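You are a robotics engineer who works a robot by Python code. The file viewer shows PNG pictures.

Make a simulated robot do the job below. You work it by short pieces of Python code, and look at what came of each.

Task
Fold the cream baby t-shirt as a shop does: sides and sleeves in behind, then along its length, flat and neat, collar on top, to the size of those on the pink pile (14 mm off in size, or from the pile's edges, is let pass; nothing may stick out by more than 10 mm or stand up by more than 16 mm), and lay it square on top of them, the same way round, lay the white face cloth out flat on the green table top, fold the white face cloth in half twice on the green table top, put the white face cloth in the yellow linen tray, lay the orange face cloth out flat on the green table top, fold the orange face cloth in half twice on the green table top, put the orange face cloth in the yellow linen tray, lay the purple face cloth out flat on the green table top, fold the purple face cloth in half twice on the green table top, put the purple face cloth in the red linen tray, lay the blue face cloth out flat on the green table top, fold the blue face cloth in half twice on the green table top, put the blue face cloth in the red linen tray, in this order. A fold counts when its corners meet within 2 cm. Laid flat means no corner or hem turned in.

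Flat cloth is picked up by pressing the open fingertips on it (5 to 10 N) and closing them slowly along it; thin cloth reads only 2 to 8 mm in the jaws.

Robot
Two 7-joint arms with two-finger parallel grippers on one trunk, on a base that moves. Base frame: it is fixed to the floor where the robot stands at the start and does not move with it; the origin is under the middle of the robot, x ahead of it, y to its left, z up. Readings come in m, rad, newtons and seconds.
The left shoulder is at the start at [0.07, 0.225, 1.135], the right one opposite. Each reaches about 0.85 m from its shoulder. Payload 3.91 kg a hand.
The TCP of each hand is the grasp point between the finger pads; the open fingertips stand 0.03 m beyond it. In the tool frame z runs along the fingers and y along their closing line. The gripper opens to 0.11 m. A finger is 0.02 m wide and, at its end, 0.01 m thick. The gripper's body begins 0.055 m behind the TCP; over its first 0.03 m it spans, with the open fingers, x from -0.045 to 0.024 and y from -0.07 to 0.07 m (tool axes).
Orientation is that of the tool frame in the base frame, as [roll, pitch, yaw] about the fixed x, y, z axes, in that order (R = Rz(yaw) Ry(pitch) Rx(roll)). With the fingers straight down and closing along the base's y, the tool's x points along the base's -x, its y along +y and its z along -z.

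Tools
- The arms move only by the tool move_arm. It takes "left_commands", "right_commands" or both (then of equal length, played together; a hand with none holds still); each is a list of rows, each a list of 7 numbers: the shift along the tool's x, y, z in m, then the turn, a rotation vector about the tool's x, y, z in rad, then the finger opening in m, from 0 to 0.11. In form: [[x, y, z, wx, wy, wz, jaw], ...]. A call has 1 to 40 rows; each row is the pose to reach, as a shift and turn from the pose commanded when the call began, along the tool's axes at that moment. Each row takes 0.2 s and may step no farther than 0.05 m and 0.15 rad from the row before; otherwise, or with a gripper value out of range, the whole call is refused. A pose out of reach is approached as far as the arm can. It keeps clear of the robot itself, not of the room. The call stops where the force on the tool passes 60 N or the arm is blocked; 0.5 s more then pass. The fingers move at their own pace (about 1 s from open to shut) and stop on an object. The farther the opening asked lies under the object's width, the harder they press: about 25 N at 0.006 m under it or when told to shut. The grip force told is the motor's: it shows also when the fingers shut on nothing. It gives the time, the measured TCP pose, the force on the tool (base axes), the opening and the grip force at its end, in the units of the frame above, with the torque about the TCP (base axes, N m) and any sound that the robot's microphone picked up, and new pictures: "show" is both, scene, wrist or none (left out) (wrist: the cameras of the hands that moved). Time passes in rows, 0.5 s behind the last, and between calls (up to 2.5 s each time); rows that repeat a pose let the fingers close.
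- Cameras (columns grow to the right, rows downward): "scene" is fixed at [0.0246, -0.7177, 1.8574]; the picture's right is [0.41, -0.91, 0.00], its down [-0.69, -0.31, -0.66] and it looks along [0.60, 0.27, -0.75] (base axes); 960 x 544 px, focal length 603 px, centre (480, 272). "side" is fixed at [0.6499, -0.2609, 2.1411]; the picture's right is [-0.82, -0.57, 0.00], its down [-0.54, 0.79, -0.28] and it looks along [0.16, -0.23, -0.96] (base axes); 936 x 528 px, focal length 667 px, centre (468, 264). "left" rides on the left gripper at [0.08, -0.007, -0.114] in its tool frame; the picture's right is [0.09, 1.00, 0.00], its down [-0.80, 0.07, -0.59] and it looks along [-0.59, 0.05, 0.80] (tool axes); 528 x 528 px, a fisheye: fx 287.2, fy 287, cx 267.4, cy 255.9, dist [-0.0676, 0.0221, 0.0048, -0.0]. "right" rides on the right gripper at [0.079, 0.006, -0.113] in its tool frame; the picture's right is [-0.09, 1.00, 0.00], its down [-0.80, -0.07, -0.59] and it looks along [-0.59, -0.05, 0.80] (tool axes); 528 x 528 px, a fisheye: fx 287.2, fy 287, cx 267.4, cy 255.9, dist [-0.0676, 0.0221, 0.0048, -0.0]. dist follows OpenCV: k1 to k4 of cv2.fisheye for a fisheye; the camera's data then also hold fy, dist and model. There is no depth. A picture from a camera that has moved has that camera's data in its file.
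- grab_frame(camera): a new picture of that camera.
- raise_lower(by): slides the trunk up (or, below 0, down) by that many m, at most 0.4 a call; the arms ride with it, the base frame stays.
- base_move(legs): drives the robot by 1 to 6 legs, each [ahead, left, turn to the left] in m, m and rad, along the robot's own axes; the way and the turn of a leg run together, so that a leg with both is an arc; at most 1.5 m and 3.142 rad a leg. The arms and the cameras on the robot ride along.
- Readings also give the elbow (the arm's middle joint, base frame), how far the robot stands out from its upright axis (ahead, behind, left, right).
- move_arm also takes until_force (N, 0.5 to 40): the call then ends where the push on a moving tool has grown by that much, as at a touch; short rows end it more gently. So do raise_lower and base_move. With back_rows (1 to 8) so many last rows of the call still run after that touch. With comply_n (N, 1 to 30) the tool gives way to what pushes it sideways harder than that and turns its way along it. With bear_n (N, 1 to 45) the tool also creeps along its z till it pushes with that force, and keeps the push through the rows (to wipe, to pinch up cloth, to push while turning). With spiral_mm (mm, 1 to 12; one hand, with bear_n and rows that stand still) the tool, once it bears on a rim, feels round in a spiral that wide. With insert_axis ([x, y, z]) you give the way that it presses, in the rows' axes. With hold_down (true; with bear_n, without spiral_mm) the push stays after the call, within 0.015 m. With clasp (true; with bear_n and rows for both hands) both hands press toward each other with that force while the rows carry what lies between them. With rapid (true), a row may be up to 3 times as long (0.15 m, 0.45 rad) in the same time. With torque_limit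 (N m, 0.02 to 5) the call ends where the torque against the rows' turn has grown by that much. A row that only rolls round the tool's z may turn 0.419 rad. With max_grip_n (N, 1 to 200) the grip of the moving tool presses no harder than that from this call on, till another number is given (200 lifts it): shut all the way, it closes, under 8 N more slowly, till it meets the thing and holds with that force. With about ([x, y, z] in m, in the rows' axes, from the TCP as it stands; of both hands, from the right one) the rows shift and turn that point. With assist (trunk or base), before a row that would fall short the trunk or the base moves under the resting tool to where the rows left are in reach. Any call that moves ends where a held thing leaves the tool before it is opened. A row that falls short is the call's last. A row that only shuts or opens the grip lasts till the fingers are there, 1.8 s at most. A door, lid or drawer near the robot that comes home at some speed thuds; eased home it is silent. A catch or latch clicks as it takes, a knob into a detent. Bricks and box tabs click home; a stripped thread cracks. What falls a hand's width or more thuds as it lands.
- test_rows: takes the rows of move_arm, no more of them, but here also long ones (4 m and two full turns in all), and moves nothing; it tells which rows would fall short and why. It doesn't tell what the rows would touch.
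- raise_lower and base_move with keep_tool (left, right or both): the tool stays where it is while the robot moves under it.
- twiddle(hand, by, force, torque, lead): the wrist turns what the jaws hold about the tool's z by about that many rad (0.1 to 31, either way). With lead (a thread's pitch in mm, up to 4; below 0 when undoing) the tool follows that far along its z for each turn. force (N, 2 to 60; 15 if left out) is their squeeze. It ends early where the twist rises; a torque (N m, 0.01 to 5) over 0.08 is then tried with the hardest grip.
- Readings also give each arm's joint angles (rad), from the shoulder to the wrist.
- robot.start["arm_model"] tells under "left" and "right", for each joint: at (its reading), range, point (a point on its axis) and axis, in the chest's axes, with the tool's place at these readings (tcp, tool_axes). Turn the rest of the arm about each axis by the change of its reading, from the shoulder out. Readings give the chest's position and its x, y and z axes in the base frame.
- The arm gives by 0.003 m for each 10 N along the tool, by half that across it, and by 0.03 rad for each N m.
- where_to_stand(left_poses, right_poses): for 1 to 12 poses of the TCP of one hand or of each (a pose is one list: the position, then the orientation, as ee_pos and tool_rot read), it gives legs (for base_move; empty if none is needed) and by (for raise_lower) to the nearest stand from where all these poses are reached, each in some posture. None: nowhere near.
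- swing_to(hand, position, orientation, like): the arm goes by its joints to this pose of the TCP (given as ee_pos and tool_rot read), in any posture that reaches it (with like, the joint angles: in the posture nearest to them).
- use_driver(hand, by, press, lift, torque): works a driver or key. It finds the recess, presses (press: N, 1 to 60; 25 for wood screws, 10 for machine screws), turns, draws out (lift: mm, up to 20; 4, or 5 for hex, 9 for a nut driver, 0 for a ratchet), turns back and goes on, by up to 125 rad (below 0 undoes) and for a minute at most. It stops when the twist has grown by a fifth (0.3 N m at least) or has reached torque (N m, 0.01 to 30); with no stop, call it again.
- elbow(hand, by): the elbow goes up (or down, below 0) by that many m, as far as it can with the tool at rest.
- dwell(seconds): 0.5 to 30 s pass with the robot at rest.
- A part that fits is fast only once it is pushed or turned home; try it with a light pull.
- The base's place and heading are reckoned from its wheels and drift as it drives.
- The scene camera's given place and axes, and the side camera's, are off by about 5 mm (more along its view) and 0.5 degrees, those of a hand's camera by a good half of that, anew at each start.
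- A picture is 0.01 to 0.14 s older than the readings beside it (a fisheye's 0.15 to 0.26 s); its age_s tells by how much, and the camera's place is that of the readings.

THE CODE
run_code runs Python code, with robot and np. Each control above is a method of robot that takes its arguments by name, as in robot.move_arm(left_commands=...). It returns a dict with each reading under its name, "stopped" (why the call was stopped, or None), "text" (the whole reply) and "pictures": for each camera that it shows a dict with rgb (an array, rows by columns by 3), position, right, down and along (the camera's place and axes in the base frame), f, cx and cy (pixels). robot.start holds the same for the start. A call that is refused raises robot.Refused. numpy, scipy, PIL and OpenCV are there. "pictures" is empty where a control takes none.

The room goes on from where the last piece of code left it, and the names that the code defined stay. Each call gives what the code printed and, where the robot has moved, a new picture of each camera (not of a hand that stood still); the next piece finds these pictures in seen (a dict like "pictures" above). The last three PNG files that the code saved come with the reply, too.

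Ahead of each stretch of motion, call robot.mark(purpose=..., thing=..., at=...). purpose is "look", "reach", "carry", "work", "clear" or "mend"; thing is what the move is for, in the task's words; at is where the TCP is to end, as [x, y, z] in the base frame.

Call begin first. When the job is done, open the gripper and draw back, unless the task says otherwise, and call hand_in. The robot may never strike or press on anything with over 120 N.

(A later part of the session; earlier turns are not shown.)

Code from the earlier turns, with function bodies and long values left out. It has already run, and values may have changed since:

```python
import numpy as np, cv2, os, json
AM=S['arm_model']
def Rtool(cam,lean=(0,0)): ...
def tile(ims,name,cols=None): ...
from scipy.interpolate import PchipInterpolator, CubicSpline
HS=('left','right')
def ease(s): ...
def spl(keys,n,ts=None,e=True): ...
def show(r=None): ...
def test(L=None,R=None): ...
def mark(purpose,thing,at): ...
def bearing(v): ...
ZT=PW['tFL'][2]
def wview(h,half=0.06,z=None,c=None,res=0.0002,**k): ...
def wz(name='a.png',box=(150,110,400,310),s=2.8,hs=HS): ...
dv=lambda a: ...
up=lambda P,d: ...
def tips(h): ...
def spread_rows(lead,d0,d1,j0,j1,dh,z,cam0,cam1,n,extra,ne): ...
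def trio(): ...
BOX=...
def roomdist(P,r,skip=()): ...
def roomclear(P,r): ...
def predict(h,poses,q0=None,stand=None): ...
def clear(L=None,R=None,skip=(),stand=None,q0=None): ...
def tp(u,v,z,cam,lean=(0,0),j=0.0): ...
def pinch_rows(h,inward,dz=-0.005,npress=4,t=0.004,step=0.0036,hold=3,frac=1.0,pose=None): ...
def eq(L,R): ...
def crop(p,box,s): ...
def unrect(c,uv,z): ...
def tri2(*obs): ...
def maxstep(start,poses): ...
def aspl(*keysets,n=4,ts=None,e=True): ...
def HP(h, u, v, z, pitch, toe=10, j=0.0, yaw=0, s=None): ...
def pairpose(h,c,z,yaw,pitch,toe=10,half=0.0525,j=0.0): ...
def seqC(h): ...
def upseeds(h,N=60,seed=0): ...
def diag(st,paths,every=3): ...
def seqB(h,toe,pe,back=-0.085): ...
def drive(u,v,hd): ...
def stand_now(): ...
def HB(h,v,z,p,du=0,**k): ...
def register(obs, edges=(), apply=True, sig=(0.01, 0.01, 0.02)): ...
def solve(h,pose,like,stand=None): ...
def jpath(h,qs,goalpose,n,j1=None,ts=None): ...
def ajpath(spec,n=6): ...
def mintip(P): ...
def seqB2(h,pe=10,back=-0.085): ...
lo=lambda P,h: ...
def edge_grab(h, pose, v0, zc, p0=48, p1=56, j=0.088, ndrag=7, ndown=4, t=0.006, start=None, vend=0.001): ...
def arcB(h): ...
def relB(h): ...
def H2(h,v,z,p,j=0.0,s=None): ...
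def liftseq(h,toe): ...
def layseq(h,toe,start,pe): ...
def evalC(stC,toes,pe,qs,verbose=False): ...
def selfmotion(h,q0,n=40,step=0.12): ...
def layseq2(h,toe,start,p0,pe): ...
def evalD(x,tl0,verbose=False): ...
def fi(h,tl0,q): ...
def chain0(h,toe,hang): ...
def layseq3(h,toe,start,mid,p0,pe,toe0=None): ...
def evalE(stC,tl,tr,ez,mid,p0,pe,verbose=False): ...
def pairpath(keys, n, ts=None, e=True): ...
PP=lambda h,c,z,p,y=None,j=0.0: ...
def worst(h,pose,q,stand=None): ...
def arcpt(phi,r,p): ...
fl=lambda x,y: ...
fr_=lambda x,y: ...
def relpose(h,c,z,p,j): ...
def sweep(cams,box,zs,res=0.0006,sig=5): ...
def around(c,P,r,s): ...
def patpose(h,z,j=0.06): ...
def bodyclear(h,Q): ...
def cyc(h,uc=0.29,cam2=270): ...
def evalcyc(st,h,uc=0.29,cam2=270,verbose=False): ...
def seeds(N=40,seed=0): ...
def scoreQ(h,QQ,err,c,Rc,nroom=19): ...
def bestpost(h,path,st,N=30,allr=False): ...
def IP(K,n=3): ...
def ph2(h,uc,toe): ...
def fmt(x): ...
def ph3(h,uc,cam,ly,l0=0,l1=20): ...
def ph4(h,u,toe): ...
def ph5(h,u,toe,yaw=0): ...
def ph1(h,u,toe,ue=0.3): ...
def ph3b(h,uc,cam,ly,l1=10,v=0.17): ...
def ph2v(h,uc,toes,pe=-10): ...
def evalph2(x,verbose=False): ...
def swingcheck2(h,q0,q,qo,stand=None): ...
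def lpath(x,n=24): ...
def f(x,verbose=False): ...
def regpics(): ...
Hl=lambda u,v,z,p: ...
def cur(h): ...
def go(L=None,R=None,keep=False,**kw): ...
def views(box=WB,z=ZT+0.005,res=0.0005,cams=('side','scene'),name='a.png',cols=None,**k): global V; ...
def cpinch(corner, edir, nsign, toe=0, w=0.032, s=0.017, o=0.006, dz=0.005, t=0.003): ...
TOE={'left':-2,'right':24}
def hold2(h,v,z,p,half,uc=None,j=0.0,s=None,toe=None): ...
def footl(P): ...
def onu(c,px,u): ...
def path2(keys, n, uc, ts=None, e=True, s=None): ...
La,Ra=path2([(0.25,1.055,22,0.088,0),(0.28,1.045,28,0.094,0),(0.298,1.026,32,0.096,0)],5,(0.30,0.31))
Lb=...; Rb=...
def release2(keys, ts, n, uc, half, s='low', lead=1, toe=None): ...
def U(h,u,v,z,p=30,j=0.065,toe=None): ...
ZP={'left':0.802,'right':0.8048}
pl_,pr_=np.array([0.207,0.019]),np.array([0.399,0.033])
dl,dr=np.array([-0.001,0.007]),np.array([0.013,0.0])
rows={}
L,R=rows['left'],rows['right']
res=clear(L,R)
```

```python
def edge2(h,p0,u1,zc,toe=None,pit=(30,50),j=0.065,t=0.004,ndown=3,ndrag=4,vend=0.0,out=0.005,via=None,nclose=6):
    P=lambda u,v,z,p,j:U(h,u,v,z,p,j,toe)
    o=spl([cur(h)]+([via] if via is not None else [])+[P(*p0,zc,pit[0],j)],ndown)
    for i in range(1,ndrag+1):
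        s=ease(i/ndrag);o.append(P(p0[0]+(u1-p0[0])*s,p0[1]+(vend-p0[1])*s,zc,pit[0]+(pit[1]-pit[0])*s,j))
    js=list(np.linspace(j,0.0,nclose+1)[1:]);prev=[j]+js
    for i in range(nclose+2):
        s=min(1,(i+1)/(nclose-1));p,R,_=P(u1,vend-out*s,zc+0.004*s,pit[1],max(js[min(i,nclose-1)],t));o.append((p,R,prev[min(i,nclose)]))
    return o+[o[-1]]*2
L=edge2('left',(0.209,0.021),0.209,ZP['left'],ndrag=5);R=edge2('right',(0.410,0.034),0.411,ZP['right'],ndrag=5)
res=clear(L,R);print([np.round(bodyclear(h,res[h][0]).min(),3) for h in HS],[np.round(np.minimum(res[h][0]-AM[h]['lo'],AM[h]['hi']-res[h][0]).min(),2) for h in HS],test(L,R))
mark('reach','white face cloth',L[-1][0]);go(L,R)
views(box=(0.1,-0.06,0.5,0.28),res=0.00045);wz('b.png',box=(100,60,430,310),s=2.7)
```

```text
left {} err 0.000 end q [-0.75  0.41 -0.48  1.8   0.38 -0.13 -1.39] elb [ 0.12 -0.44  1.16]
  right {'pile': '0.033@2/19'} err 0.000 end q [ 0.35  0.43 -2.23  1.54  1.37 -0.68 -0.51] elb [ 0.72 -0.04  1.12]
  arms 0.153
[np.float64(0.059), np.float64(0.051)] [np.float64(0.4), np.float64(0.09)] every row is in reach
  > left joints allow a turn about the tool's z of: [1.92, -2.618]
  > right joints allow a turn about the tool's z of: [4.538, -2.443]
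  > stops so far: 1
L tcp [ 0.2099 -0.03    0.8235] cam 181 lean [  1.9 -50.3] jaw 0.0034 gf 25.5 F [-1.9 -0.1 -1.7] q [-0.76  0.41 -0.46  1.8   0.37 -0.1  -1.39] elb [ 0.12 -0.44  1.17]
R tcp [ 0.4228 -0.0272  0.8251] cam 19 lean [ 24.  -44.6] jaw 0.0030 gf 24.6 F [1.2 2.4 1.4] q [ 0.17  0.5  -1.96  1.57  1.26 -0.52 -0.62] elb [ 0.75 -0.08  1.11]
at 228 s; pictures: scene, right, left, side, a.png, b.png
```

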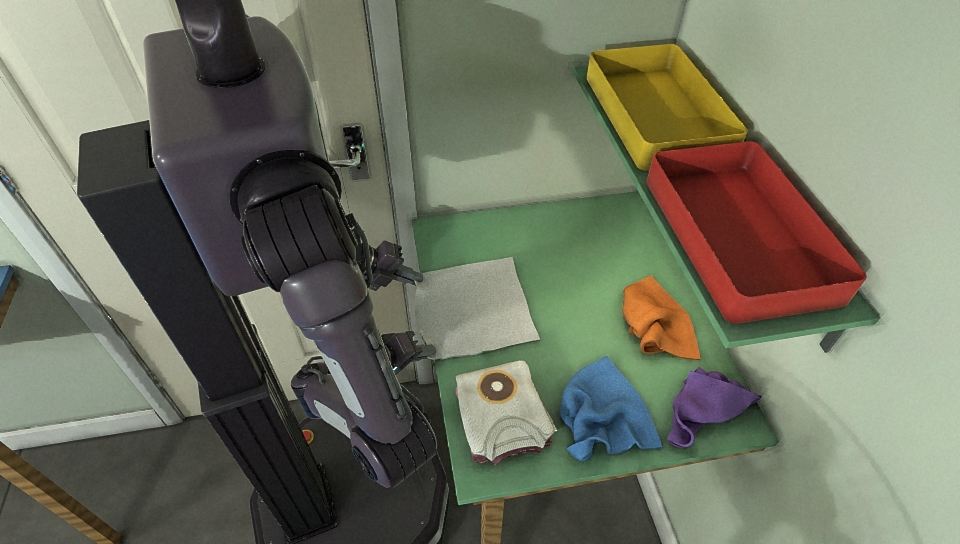

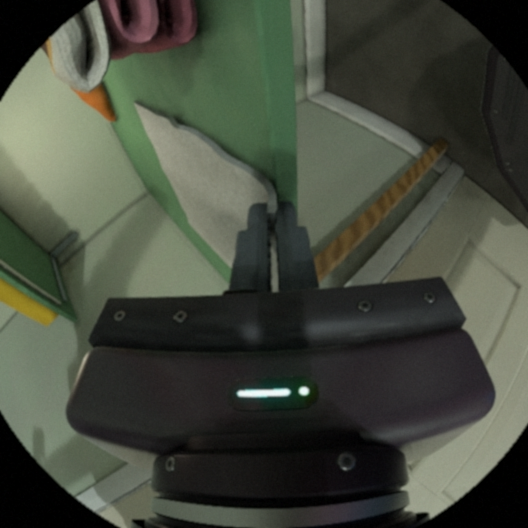

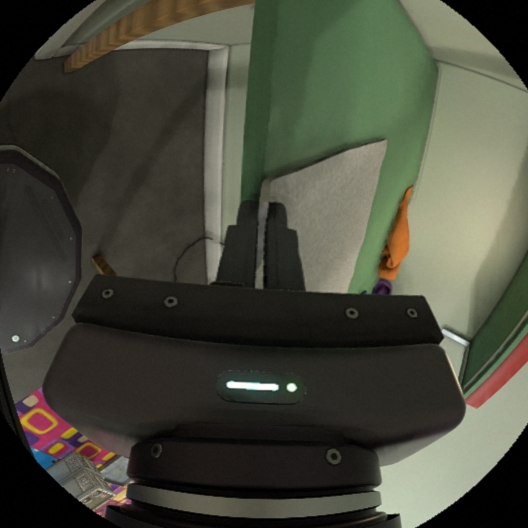

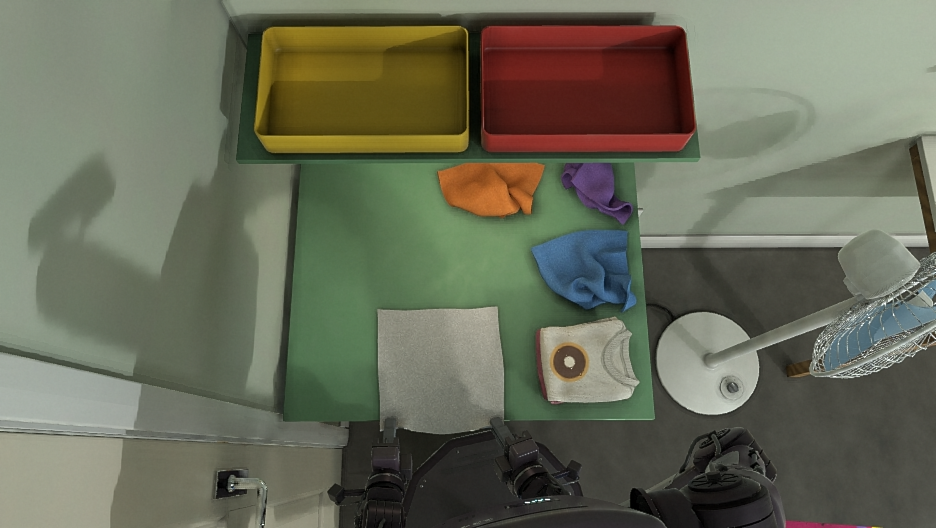

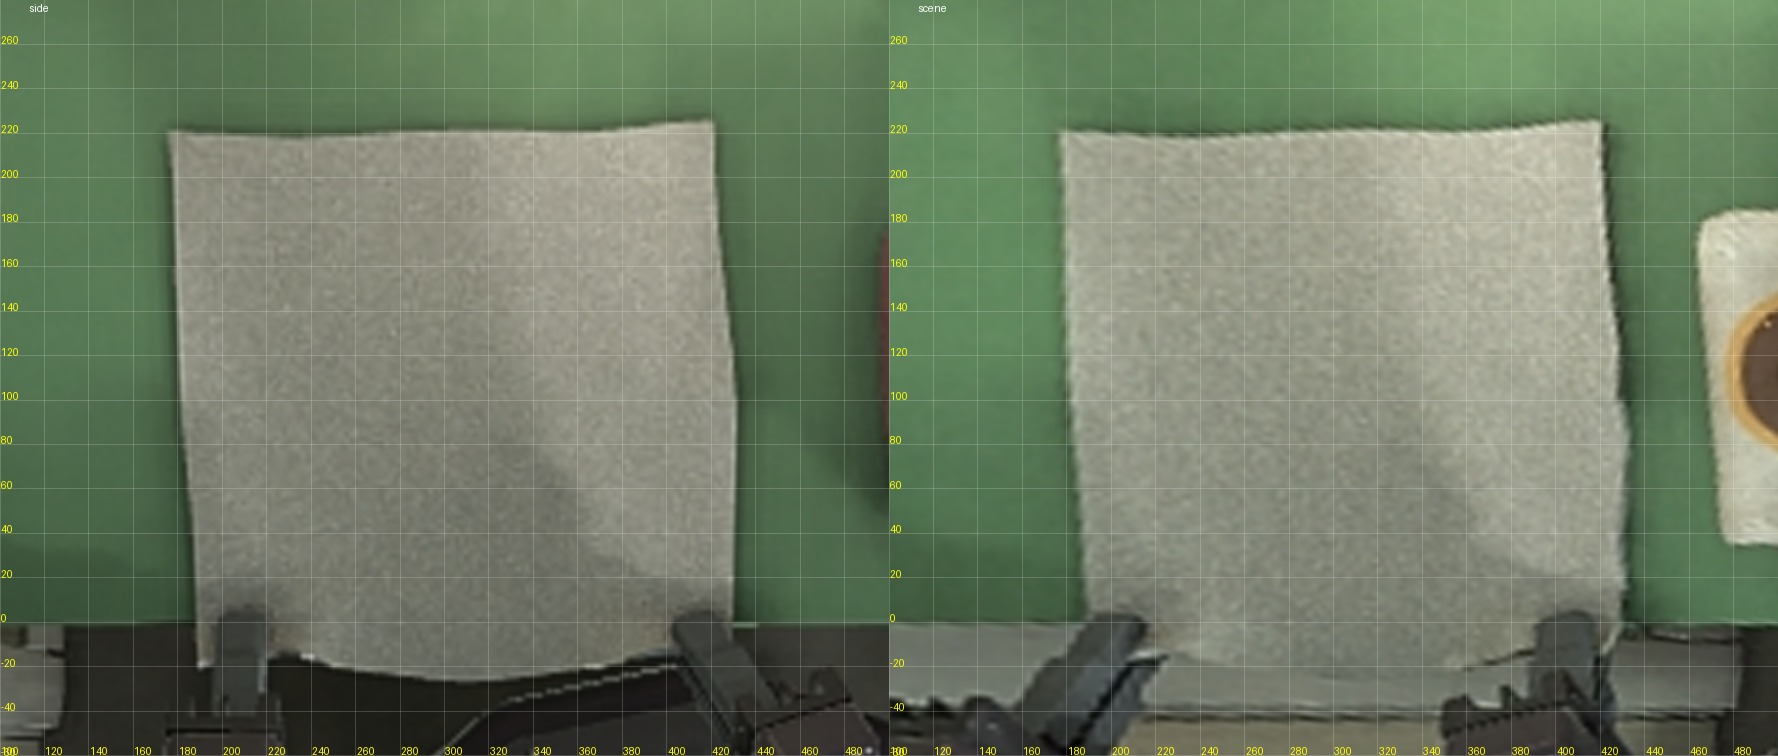

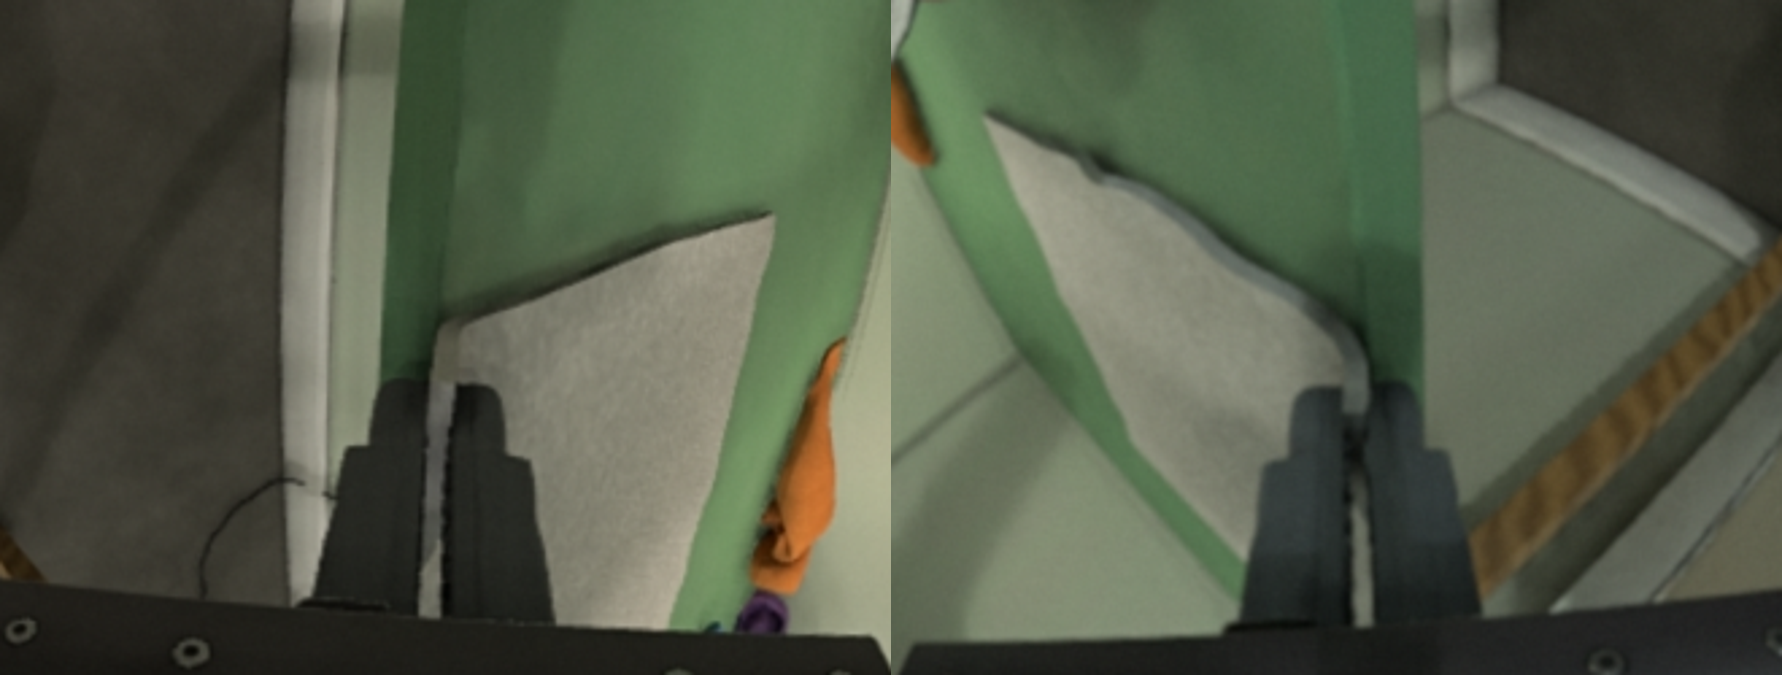

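```python
def foldrows(h,end,n=14,pe=-10,hgt=0.088,zend=0.818,p0=None):
    t=tips(h)[1:3].mean(0);d=end[1]-t[1];p0=50 if p0 is None else p0;k=hgt/0.088
    K=np.array([(t[1],t[2],p0),(t[1]+0.06*d,ZT+0.036*k,p0-3),(t[1]+0.26*d,ZT+0.076*k,p0-14),(t[1]+0.52*d,ZT+hgt+0.002,(p0+pe)/2),(t[1]+0.79*d,ZT+0.064*k,pe+10),(end[1],zend,pe)])
    dd=np.linalg.norm(np.diff(K[:,:2],axis=0),axis=1);ts=np.r_[0,np.cumsum(dd)]/dd.sum();s=np.arange(1,n+1)/n;s=0.55*ease(s)+0.45*s
    return [HP(h,t[0]+(end[0]-t[0])*(x[0]-t[1])/d,x[0],x[1],x[2],TOE[h]) for x in PchipInterpolator(ts,K)(s)]
L=foldrows('left',(0.196,0.196),zend=0.824);R=foldrows('right',(0.402,0.205),zend=0.824)
res=clear(L,R);print([np.round(bodyclear(h,res[h][0]).min(),3) for h in HS],[np.round(np.minimum(res[h][0]-AM[h]['lo'],AM[h]['hi']-res[h][0]).min(),2) for h in HS],test(L,R))
```

```text
left {} err 0.000 end q [ 0.36 -0.06 -0.24  1.08 -0.04 -1.62 -1.5 ] elb [ 0.19 -0.12  1.11]
  right {'pile': '0.035@13/22'} err 0.000 end q [ 0.78  0.5  -1.24  1.14 -1.05 -0.12  0.62] elb [0.71 0.07 1.19]
  arms 0.153
[np.float64(0.024), np.float64(0.032)] [np.float64(0.34), np.float64(0.22)] every row is in reach
at 228 s; pictures: scene, side
```

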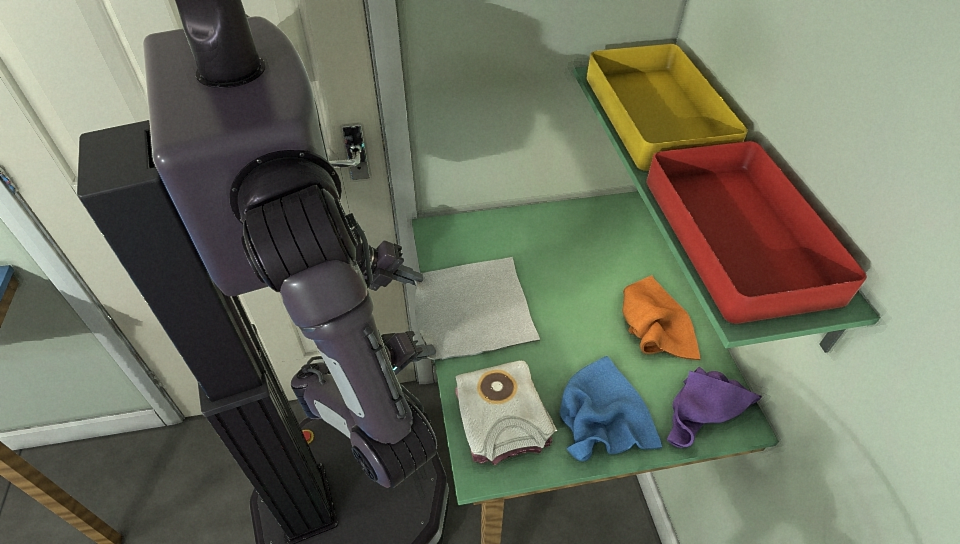

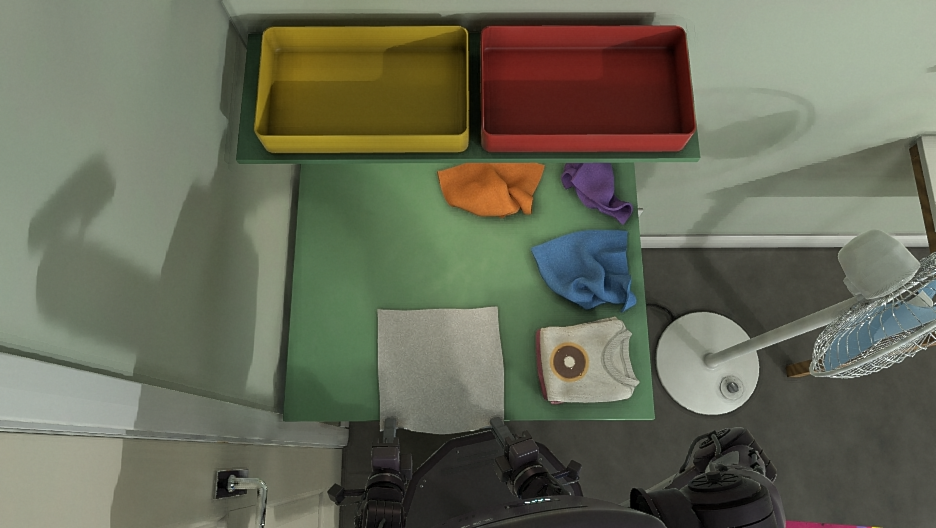

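```python
mark('work','white face cloth',L[-1][0]);go(L,R)
views(box=(0.1,0.02,0.5,0.3),res=0.00045);tile([wview(h,0.05,res=0.000125) for h in HS],'b.png')
```

```text
> left joints allow a turn about the tool's z of: [2.967, -2.094]
  > right joints allow a turn about the tool's z of: [3.316, -4.363]
  > stops so far: 1
L tcp [0.1972 0.2016 0.8529] cam 180 lean [ 2.1 10.3] jaw 0.0030 gf 24.5 F [-1.3 -1.8 -3.4] q [ 0.34 -0.05 -0.24  1.11 -0.05 -1.63 -1.49] elb [ 0.19 -0.12  1.1 ]
R tcp [0.4147 0.2103 0.8506] cam 355 lean [24.   9.1] jaw 0.0029 gf 25.0 F [1.1 0.3 1.1] q [ 0.74  0.51 -1.18  1.18 -1.07 -0.16  0.61] elb [0.72 0.07 1.19]
at 232 s; pictures: scene, right, left, side, a.png, b.png
```

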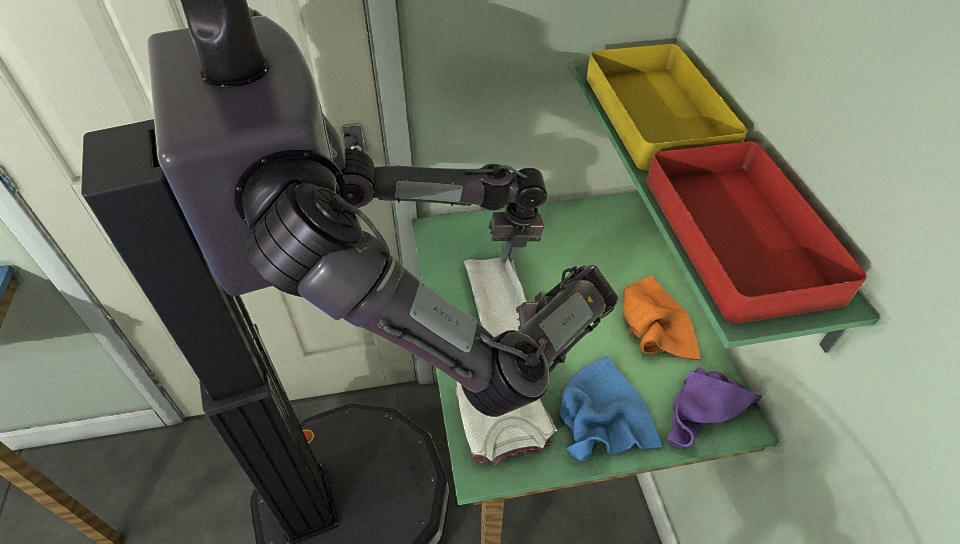

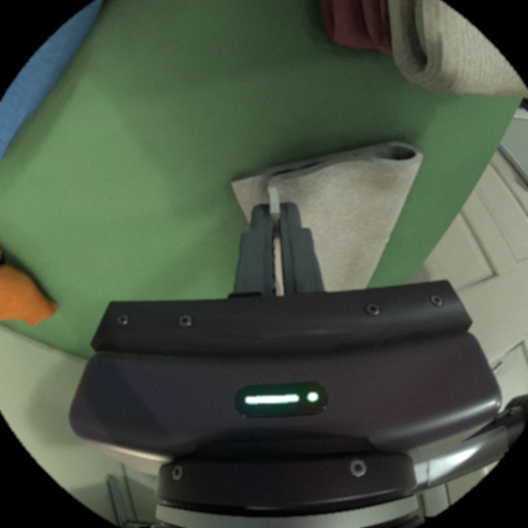

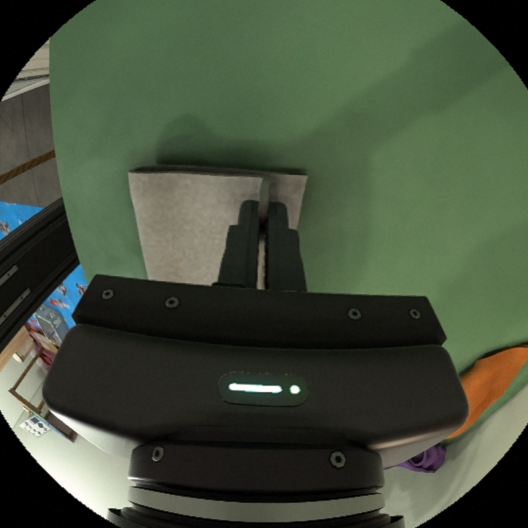

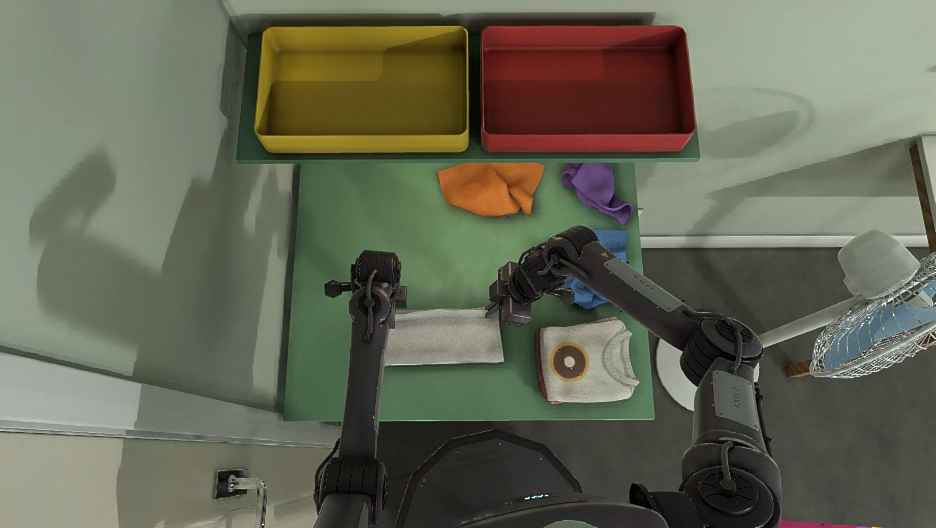

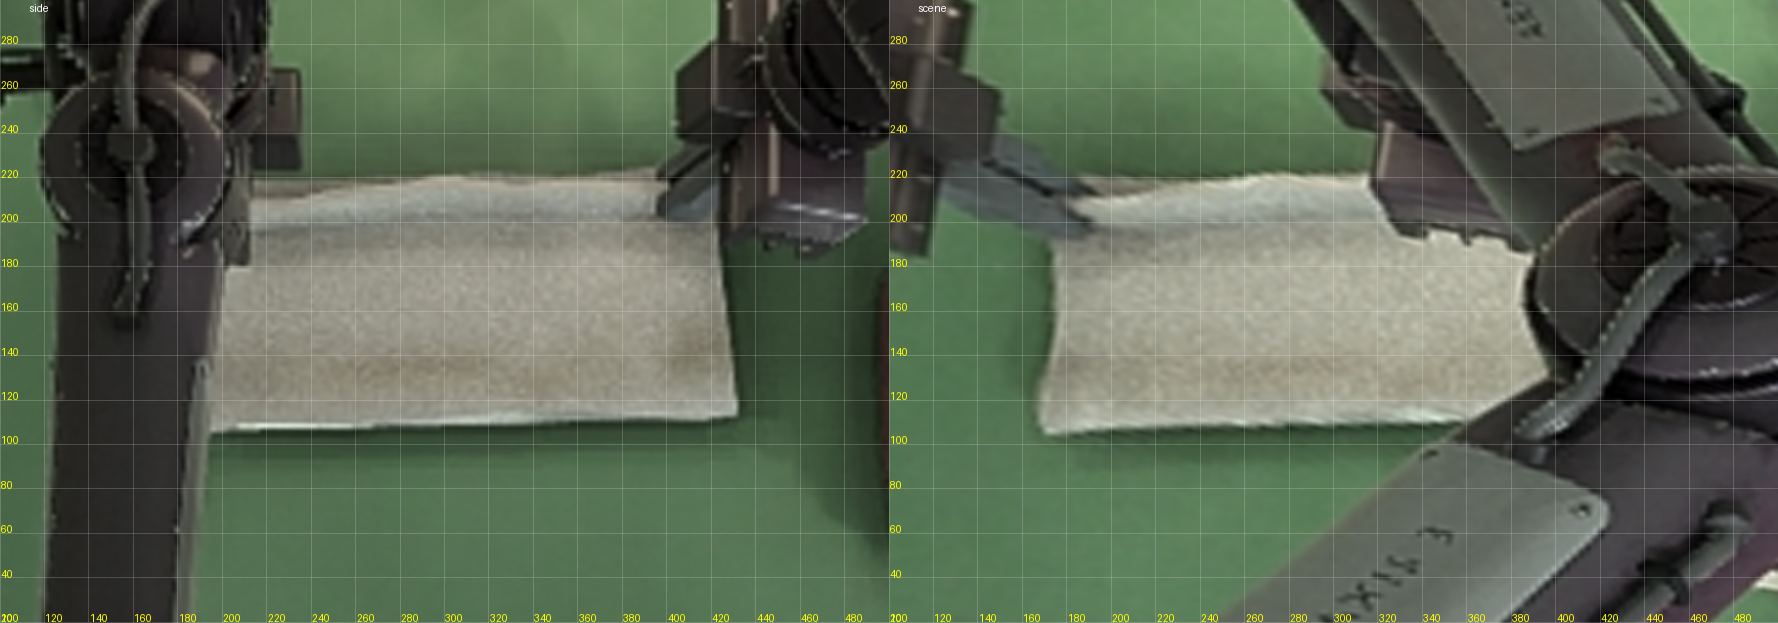

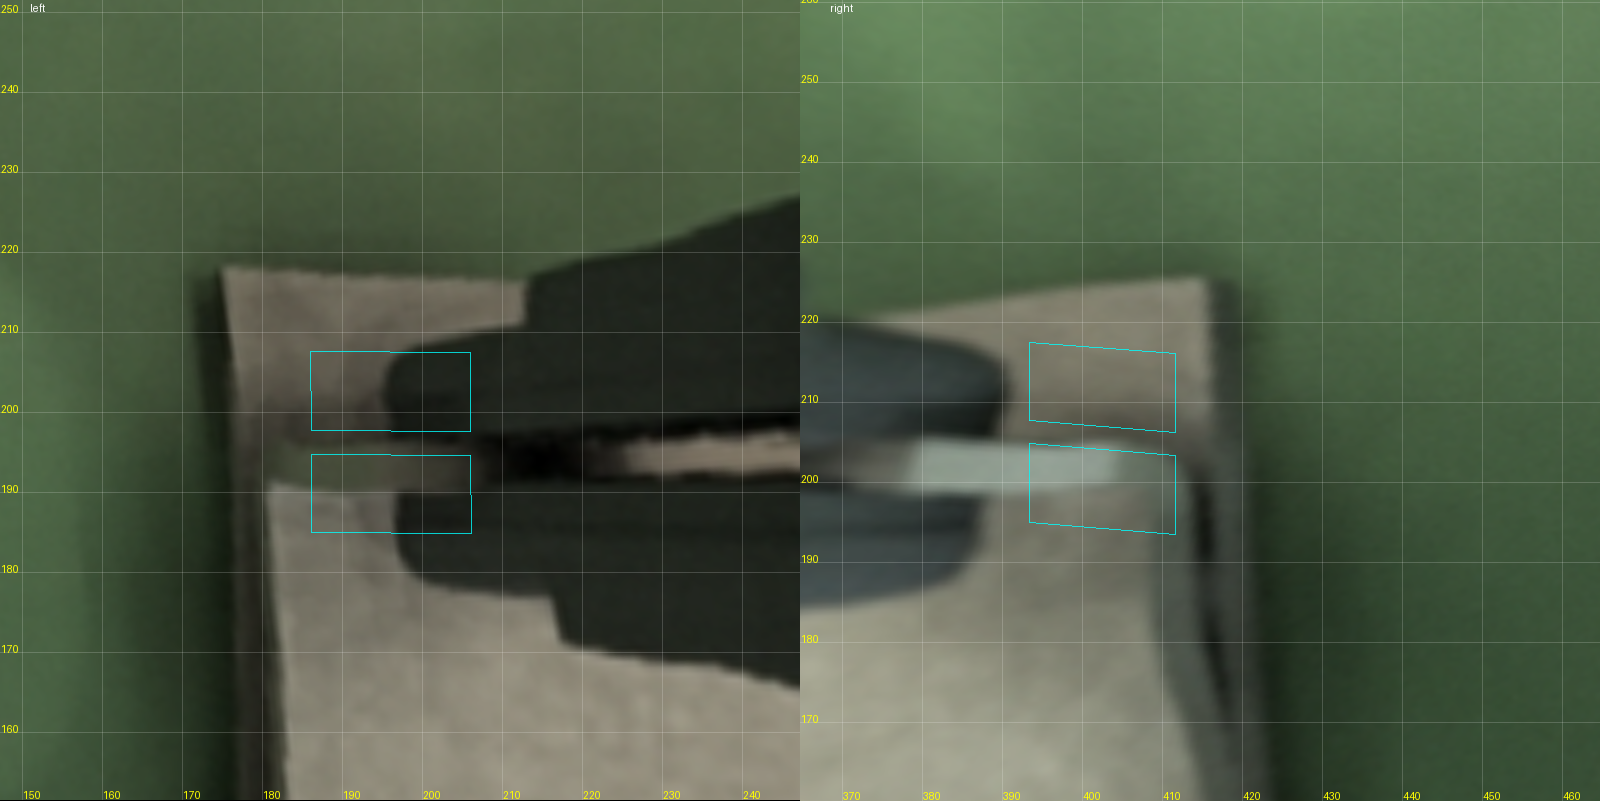

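```python
def relfold(h,n=8,dist=0.03,jo=0.022,pe=-10,toe=None):
    t=tips(h)[1:3].mean(0);toe=TOE[h] if toe is None else toe
    K=np.array([(t[1]+0.0015,t[2],0.003),(t[1]+0.003,t[2]-0.002,0.008),(t[1]+0.018,t[2]-0.004,jo),(t[1]+dist+0.012,t[2]+0.002,jo+0.004),(t[1]+dist+0.018,t[2]+0.03,jo+0.004)])
    f=PchipInterpolator([0,1.2,3.5,6,8],K)(np.arange(1,n+1))
    P=[HP(h,t[0],x[0],x[1],pe,toe,x[2],0,'up') for x in f]
    return [(p,R,max(0.012,P[min(i+1,n-1)][2])) for i,(p,R,j) in enumerate(P)]
Lr,Rr=relfold('left'),relfold('right')
WAITR=HP('right',0.56,0.25,0.95,20,18,0.03)
def swingrows(h,piv,rad,zc,sgn=1,n=14,a0=90,toe0=10,j=0.036,p0=-4):
    # pressed end starts at bearing (a0-90) from the pivot, ends at -90
    o=[]
    for s in np.arange(0,n+1)/n:
        s=0.6*ease(s)+0.4*s;a=a0*(1-s);q=np.array(piv)+rad*dv(a-90);toe=toe0*(1-s)+TOE[h]*s;p=p0*(1-s)
        o.append(HP(h,q[0],q[1],zc+0.009*abs(np.sin(np.radians(toe)))+0.0085*max(0,-np.sin(np.radians(p))),p,toe,j,a,'up'))
    return o
for toe0,p0 in[(0,0),(10,0),(10,-8),(15,0),(5,-5)]:
    SW=swingrows('left',(0.247,0.164),0.152,0.8055,toe0=toe0,p0=p0)
    La=aspl([Lr[-1],up(SW[0],0.05),SW[0]],n=8)
    tail=spl([SW[-1],U('left',0.247,0,0.806,50,0.06)],5)+spl([U('left',0.247,0,0.806,50,0.06),HP('left',0.247,0.1,0.89,20,-2),HP('left',0.247,0.19,0.83,-10,-2)],10)
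    Q,P,r,e=predict('left',Lr+La+SW[1:]+tail);m=AM['left'];n0=len(Lr+La)
    print(toe0,p0,len(La),'mar',np.minimum(Q-m['lo'],m['hi']-Q).min().round(2),'room',roomclear(P,r).min().round(3),'body',bodyclear('left',Q).min().round(3),bodyclear('left',Q).argmin(),round(e,4),np.round(Q[n0-1],2),np.round(Q[n0+18],2))
```

```text
0 0 22 mar 0.06 room 0.027 body -0.05 28 0.0 [ 0.2  -0.34 -0.65  1.03  0.67 -1.35 -0.15] [-0.68  0.41 -0.66  1.69  0.53 -0.08 -1.37]
10 0 23 mar 0.11 room 0.028 body -0.042 30 0.0 [ 0.08 -0.29 -0.7   1.18  0.73 -1.18 -0.2 ] [-0.56  0.52 -0.85  1.68  0.68 -0.15 -1.24]
10 -8 23 mar 0.07 room 0.045 body -0.05 30 0.0 [-0.02 -0.34 -0.51  1.28  0.58 -1.16 -0.26] [-0.68  0.4  -0.65  1.7   0.53 -0.08 -1.37]
15 0 23 mar 0.12 room 0.024 body -0.039 30 0.0 [ 0.01 -0.28 -0.71  1.23  0.74 -1.08 -0.22] [-0.52  0.55 -0.92  1.67  0.72 -0.17 -1.21]
5 -5 22 mar 0.07 room 0.038 body -0.05 29 0.0 [ 0.08 -0.33 -0.57  1.17  0.64 -1.26 -0.23] [-0.67  0.42 -0.67  1.69  0.54 -0.09 -1.36]
at 232 s; pictures: none, as the robot has not moved
```

```python
def swingR(start,piv,zc,n=14,cam0=45,lean=(22,-6),pull=0.0,vend=None):
    start=np.array(start);piv=np.array(piv);rad=np.linalg.norm(start-piv);a0=bearing(start-piv);o=[]
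    for s in np.arange(0,n+1)/n:
        s=0.6*ease(s)+0.4*s;a=a0+(-90-a0)*s;q=piv+rad*dv(a)+np.array([pull*min(1,s*2.5),0])
        R=Rtool(cam0+a-a0,lean);cs_=np.array([R@np.array([x,y,0]) for x in(-.009,.009) for y in(-.008,.008)]);w=np.exp(-cs_[:,2]/0.001);c=(cs_*w[:,None]).sum(0)/w.sum()
        tip=np.r_[q-c[:2],zc-cs_[:,2].min()];o.append((tip-R[:,2]*0.03,R,0.0))
    return o
for cam0,lean,pull in[(45,(22,-6),0),(45,(22,-6),0.03),(70,(22,-6),0.03),(45,(30,-6),0.02),(45,(22,5),0.02),(90,(25,0),0.02)]:
    SW=swingR((0.399,0.167),(0.247,0.164),0.8055,cam0=cam0,lean=lean,pull=pull)
    Ra=aspl([Rr[-1],up(SW[0],0.035),SW[0]],n=5)
    Q,P,r,e=predict('right',Rr+Ra+SW[1:]);m=AM['right']
    print(cam0,lean,pull,len(Ra),'mar',np.minimum(Q-m['lo'],m['hi']-Q).min().round(2),'room',roomclear(P,r).min().round(3),'body',bodyclear('right',Q).min().round(3),round(e,4),np.round(Q[-15],2),np.round(Q[-1],2))
for u in(0.25,0.27,0.29):
  for toe in(-2,-8):
    path=Lr+aspl([Lr[-1],U('left',0.17,0.08,0.89,20,0.06),U('left',u,0.03,0.85,30,0.065,toe)])+spl([U('left',u,0.03,0.85,30,0.065,toe),U('left',u,0.03,0.806,30,0.065,toe),U('left',u,0,0.806,50,0.06,toe)],6)+spl([U('left',u,0,0.806,50,0.06,toe),HP('left',u,0.1,0.89,20,toe),HP('left',u,0.19,0.83,-10,toe)],10)
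    Q,P,r,e=predict('left',path);m=AM['left']
    print(u,toe,'mar',np.minimum(Q-m['lo'],m['hi']-Q).min().round(2),'room',roomclear(P,r).min().round(3),'body',bodyclear('left',Q).min().round(3),bodyclear('left',Q).argmin(),len(Q),np.round(Q[-11],2),np.round(Q[-1],2))
```

```text
45 (22, -6) 0 13 mar 0.31 room 0.021 body 0.041 0.0 [ 0.72  0.63 -1.46  1.53 -0.66 -0.43 -0.09] [ 0.21  0.21 -1.18  1.52 -0.41 -0.97  1.06]
45 (22, -6) 0.03 13 mar 0.31 room 0.018 body 0.047 0.0 [ 0.72  0.63 -1.46  1.53 -0.66 -0.43 -0.09] [ 0.2   0.3  -1.18  1.61 -0.44 -0.95  1.1 ]
70 (22, -6) 0.03 19 mar 0.31 room 0.006 body 0.048 0.0 [ 0.79  0.64 -1.56  1.53 -0.63 -0.4  -0.48] [ 0.27  0.32 -1.25  1.61 -0.47 -0.92  0.77]
45 (30, -6) 0.02 13 mar 0.31 room -0.0 body 0.049 0.0 [ 0.64  0.7  -1.41  1.54 -0.54 -0.3  -0.2 ] [ 0.14  0.34 -1.14  1.62 -0.34 -0.79  0.99]
45 (22, 5) 0.02 12 mar 0.31 room 0.018 body 0.043 0.0 [ 0.76  0.55 -1.4   1.36 -0.88 -0.24 -0.06] [ 0.33  0.23 -1.12  1.46 -0.85 -0.8   1.41]
90 (25, 0) 0.02 23 mar 0.31 room -0.004 body 0.048 0.0 [ 0.83  0.63 -1.58  1.46 -0.67 -0.22 -0.8 ] [ 0.36  0.31 -1.26  1.55 -0.64 -0.77  0.59]
0.25 -2 mar 0.28 room 0.071 body 0.0 26 33 [-0.72  0.34 -0.58  1.7   0.47 -0.06 -1.43] [ 0.33 -0.13 -0.42  1.1   0.46 -1.64 -1.81]
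0.25 -8 mar 0.2 room 0.055 body 0.001 26 33 [-0.61  0.38 -0.8   1.64  0.75 -0.13 -1.37] [ 0.44 -0.19 -0.57  0.89  1.04 -1.59 -2.25]
0.27 -2 mar 0.24 room 0.068 body -0.004 28 34 [-0.69  0.34 -0.67  1.68  0.54 -0.07 -1.43] [ 0.35 -0.17 -0.47  1.05  0.62 -1.63 -1.92]
0.27 -8 mar 0.0 room 0.066 body -0.017 32 34 [-0.57  0.36 -0.87  1.62  0.81 -0.14 -1.38] [ 0.53 -0.4  -0.31  0.66  1.35 -1.31 -2.62]
0.29 -2 mar 0.19 room 0.071 body -0.007 27 34 [-0.65  0.33 -0.75  1.65  0.61 -0.08 -1.42] [ 0.38 -0.22 -0.5   0.98  0.76 -1.61 -2.01]
0.29 -8 mar 0.0 room 0.066 body -0.026 32 34 [-0.54  0.33 -0.94  1.58  0.87 -0.15 -1.38] [ 0.52 -0.4  -0.39  0.66  1.29 -1.37 -2.51]
at 232 s; pictures: none, as the robot has not moved
```

```python
u=0.247
for toe in(-5,-2,1,4):
  for pe in(0,12,22):
    path=Lr+aspl([Lr[-1],U('left',0.17,0.08,0.89,20,0.06),U('left',u,0.03,0.85,30,0.065,toe)])+spl([U('left',u,0.03,0.85,30,0.065,toe),U('left',u,0.03,0.806,30,0.065,toe),U('left',u,0,0.806,50,0.06,toe)],6)+spl([U('left',u,0,0.806,50,0.06,toe),HP('left',u,0.1,0.89,(50+pe)/2,toe),HP('left',u,0.19,0.83,pe,toe),HP('left',u,0.23,0.83,pe,toe)],12)
    Q,P,r,e=predict('left',path);m=AM['left'];b=bodyclear('left',Q)
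    print(toe,pe,'mar',np.minimum(Q-m['lo'],m['hi']-Q).min().round(2),'room',roomclear(P,r).min().round(3),'body',b.min().round(3),b.argmin(),np.round(Q[b.argmin()],2),np.round(Q[-1],2))
SW=swingR((0.399,0.167),(0.247,0.164),0.8055,cam0=45,lean=(22,-6));Ra=aspl([Rr[-1],up(SW[0],0.035),SW[0]],n=5)
for u,toe in[(0.25,24),(0.25,30),(0.3,24),(0.3,30),(0.35,24),(0.35,30)]:
    path=Rr+Ra+SW[1:]+spl([SW[-1],U('right',u,0.03,0.85,30,0.065,toe),U('right',u,0,0.806,48,0.06,toe)],8)+spl([U('right',u,0,0.806,48,0.06,toe),HP('right',u,0.1,0.89,20,toe),HP('right',u,0.19,0.83,0,toe)],10)
    Q,P,r,e=predict('right',path);m=AM['right'];b=bodyclear('right',Q)
    print('R',u,toe,'mar',np.minimum(Q-m['lo'],m['hi']-Q).min().round(2),'body',b.min().round(3),round(e,3),np.round(Q[-11],2))
```

```text
-5 0 mar 0.25 room 0.071 body -0.002 27 [-0.45  0.28 -0.65  2.05  0.68 -0.94 -1.75] [ 0.35 -0.15 -0.44  1.07  0.58 -1.45 -1.9 ]
-5 12 mar 0.31 room 0.071 body 0.004 28 [-0.4   0.25 -0.64  2.02  0.67 -0.96 -1.76] [ 0.18 -0.09 -0.46  1.29  0.51 -1.28 -1.81]
-5 22 mar 0.32 room 0.071 body 0.004 28 [-0.44  0.28 -0.63  2.02  0.63 -0.84 -1.7 ] [ 0.07 -0.04 -0.47  1.41  0.42 -1.1  -1.7 ]
-2 0 mar 0.26 room 0.07 body 0.0 27 [-0.51  0.25 -0.54  2.07  0.49 -0.94 -1.68] [ 0.33 -0.14 -0.38  1.11  0.4  -1.47 -1.78]
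-2 12 mar 0.31 room 0.07 body 0.004 28 [-0.45  0.22 -0.53  2.04  0.48 -0.96 -1.69] [ 0.16 -0.09 -0.39  1.32  0.34 -1.29 -1.72]
-2 22 mar 0.32 room 0.07 body 0.006 28 [-0.5   0.25 -0.53  2.04  0.45 -0.84 -1.65] [ 0.05 -0.04 -0.4   1.43  0.28 -1.1  -1.65]
1 0 mar 0.26 room 0.067 body 0.004 33 [ 0.26 -0.12 -0.31  1.2   0.21 -1.49 -1.67] [ 0.31 -0.14 -0.3   1.14  0.21 -1.47 -1.66]
1 12 mar 0.31 room 0.067 body 0.009 27 [-0.63  0.24 -0.43  2.09  0.28 -0.77 -1.59] [ 0.15 -0.09 -0.32  1.34  0.17 -1.29 -1.63]
1 22 mar 0.32 room 0.067 body 0.012 27 [-0.66  0.25 -0.43  2.08  0.28 -0.67 -1.58] [ 0.03 -0.05 -0.33  1.44  0.14 -1.11 -1.59]
4 0 mar 0.26 room 0.065 body 0.003 33 [ 0.25 -0.13 -0.22  1.21  0.02 -1.49 -1.56] [ 0.3  -0.14 -0.21  1.15  0.02 -1.47 -1.56]
4 12 mar 0.3 room 0.065 body 0.009 34 [ 0.14 -0.1  -0.24  1.34  0.   -1.29 -1.55] [ 0.14 -0.1  -0.24  1.34  0.   -1.29 -1.55]
4 22 mar 0.32 room 0.065 body 0.019 34 [ 0.02 -0.06 -0.26  1.45 -0.01 -1.11 -1.53] [ 0.02 -0.06 -0.26  1.45 -0.01 -1.11 -1.53]
R 0.25 24 mar 0.0 body 0.008 0.001 [ 0.64 -0.16 -2.57  1.22  0.8  -1.28  0.33]
R 0.25 30 mar 0.05 body 0.016 0.0 [ 0.57 -0.08 -2.51  1.19  1.01 -1.07  0.1 ]
R 0.3 24 mar 0.01 body 0.025 0.001 [ 0.56 -0.03 -2.56  1.27  1.17 -1.17 -0.02]
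R 0.3 30 mar 0.14 body 0.035 0.0 [ 0.48  0.09 -2.42  1.28  1.19 -0.9  -0.15]
R 0.35 24 mar 0.1 body 0.038 0.0 [ 0.47  0.14 -2.46  1.34  1.34 -0.99 -0.25]
R 0.35 30 mar 0.25 body 0.036 0.0 [ 0.35  0.3  -2.23  1.38  1.22 -0.67 -0.34]
at 232 s; pictures: none, as the robot has not moved
```

```python
import inspect
show()
```

```text
L tcp [0.1972 0.2016 0.8529] cam 180 lean [ 2.1 10.3] jaw 0.0030 gf 24.5 F [-1.3 -1.8 -3.4] q [ 0.34 -0.05 -0.24  1.11 -0.05 -1.63 -1.49] elb [ 0.19 -0.12  1.1 ]
R tcp [0.4147 0.2103 0.8506] cam 355 lean [24.   9.1] jaw 0.0029 gf 25.0 F [1.1 0.3 1.1] q [ 0.74  0.51 -1.18  1.18 -1.07 -0.16  0.61] elb [0.72 0.07 1.19]
at 232 s; pictures: none, as the robot has not moved
```

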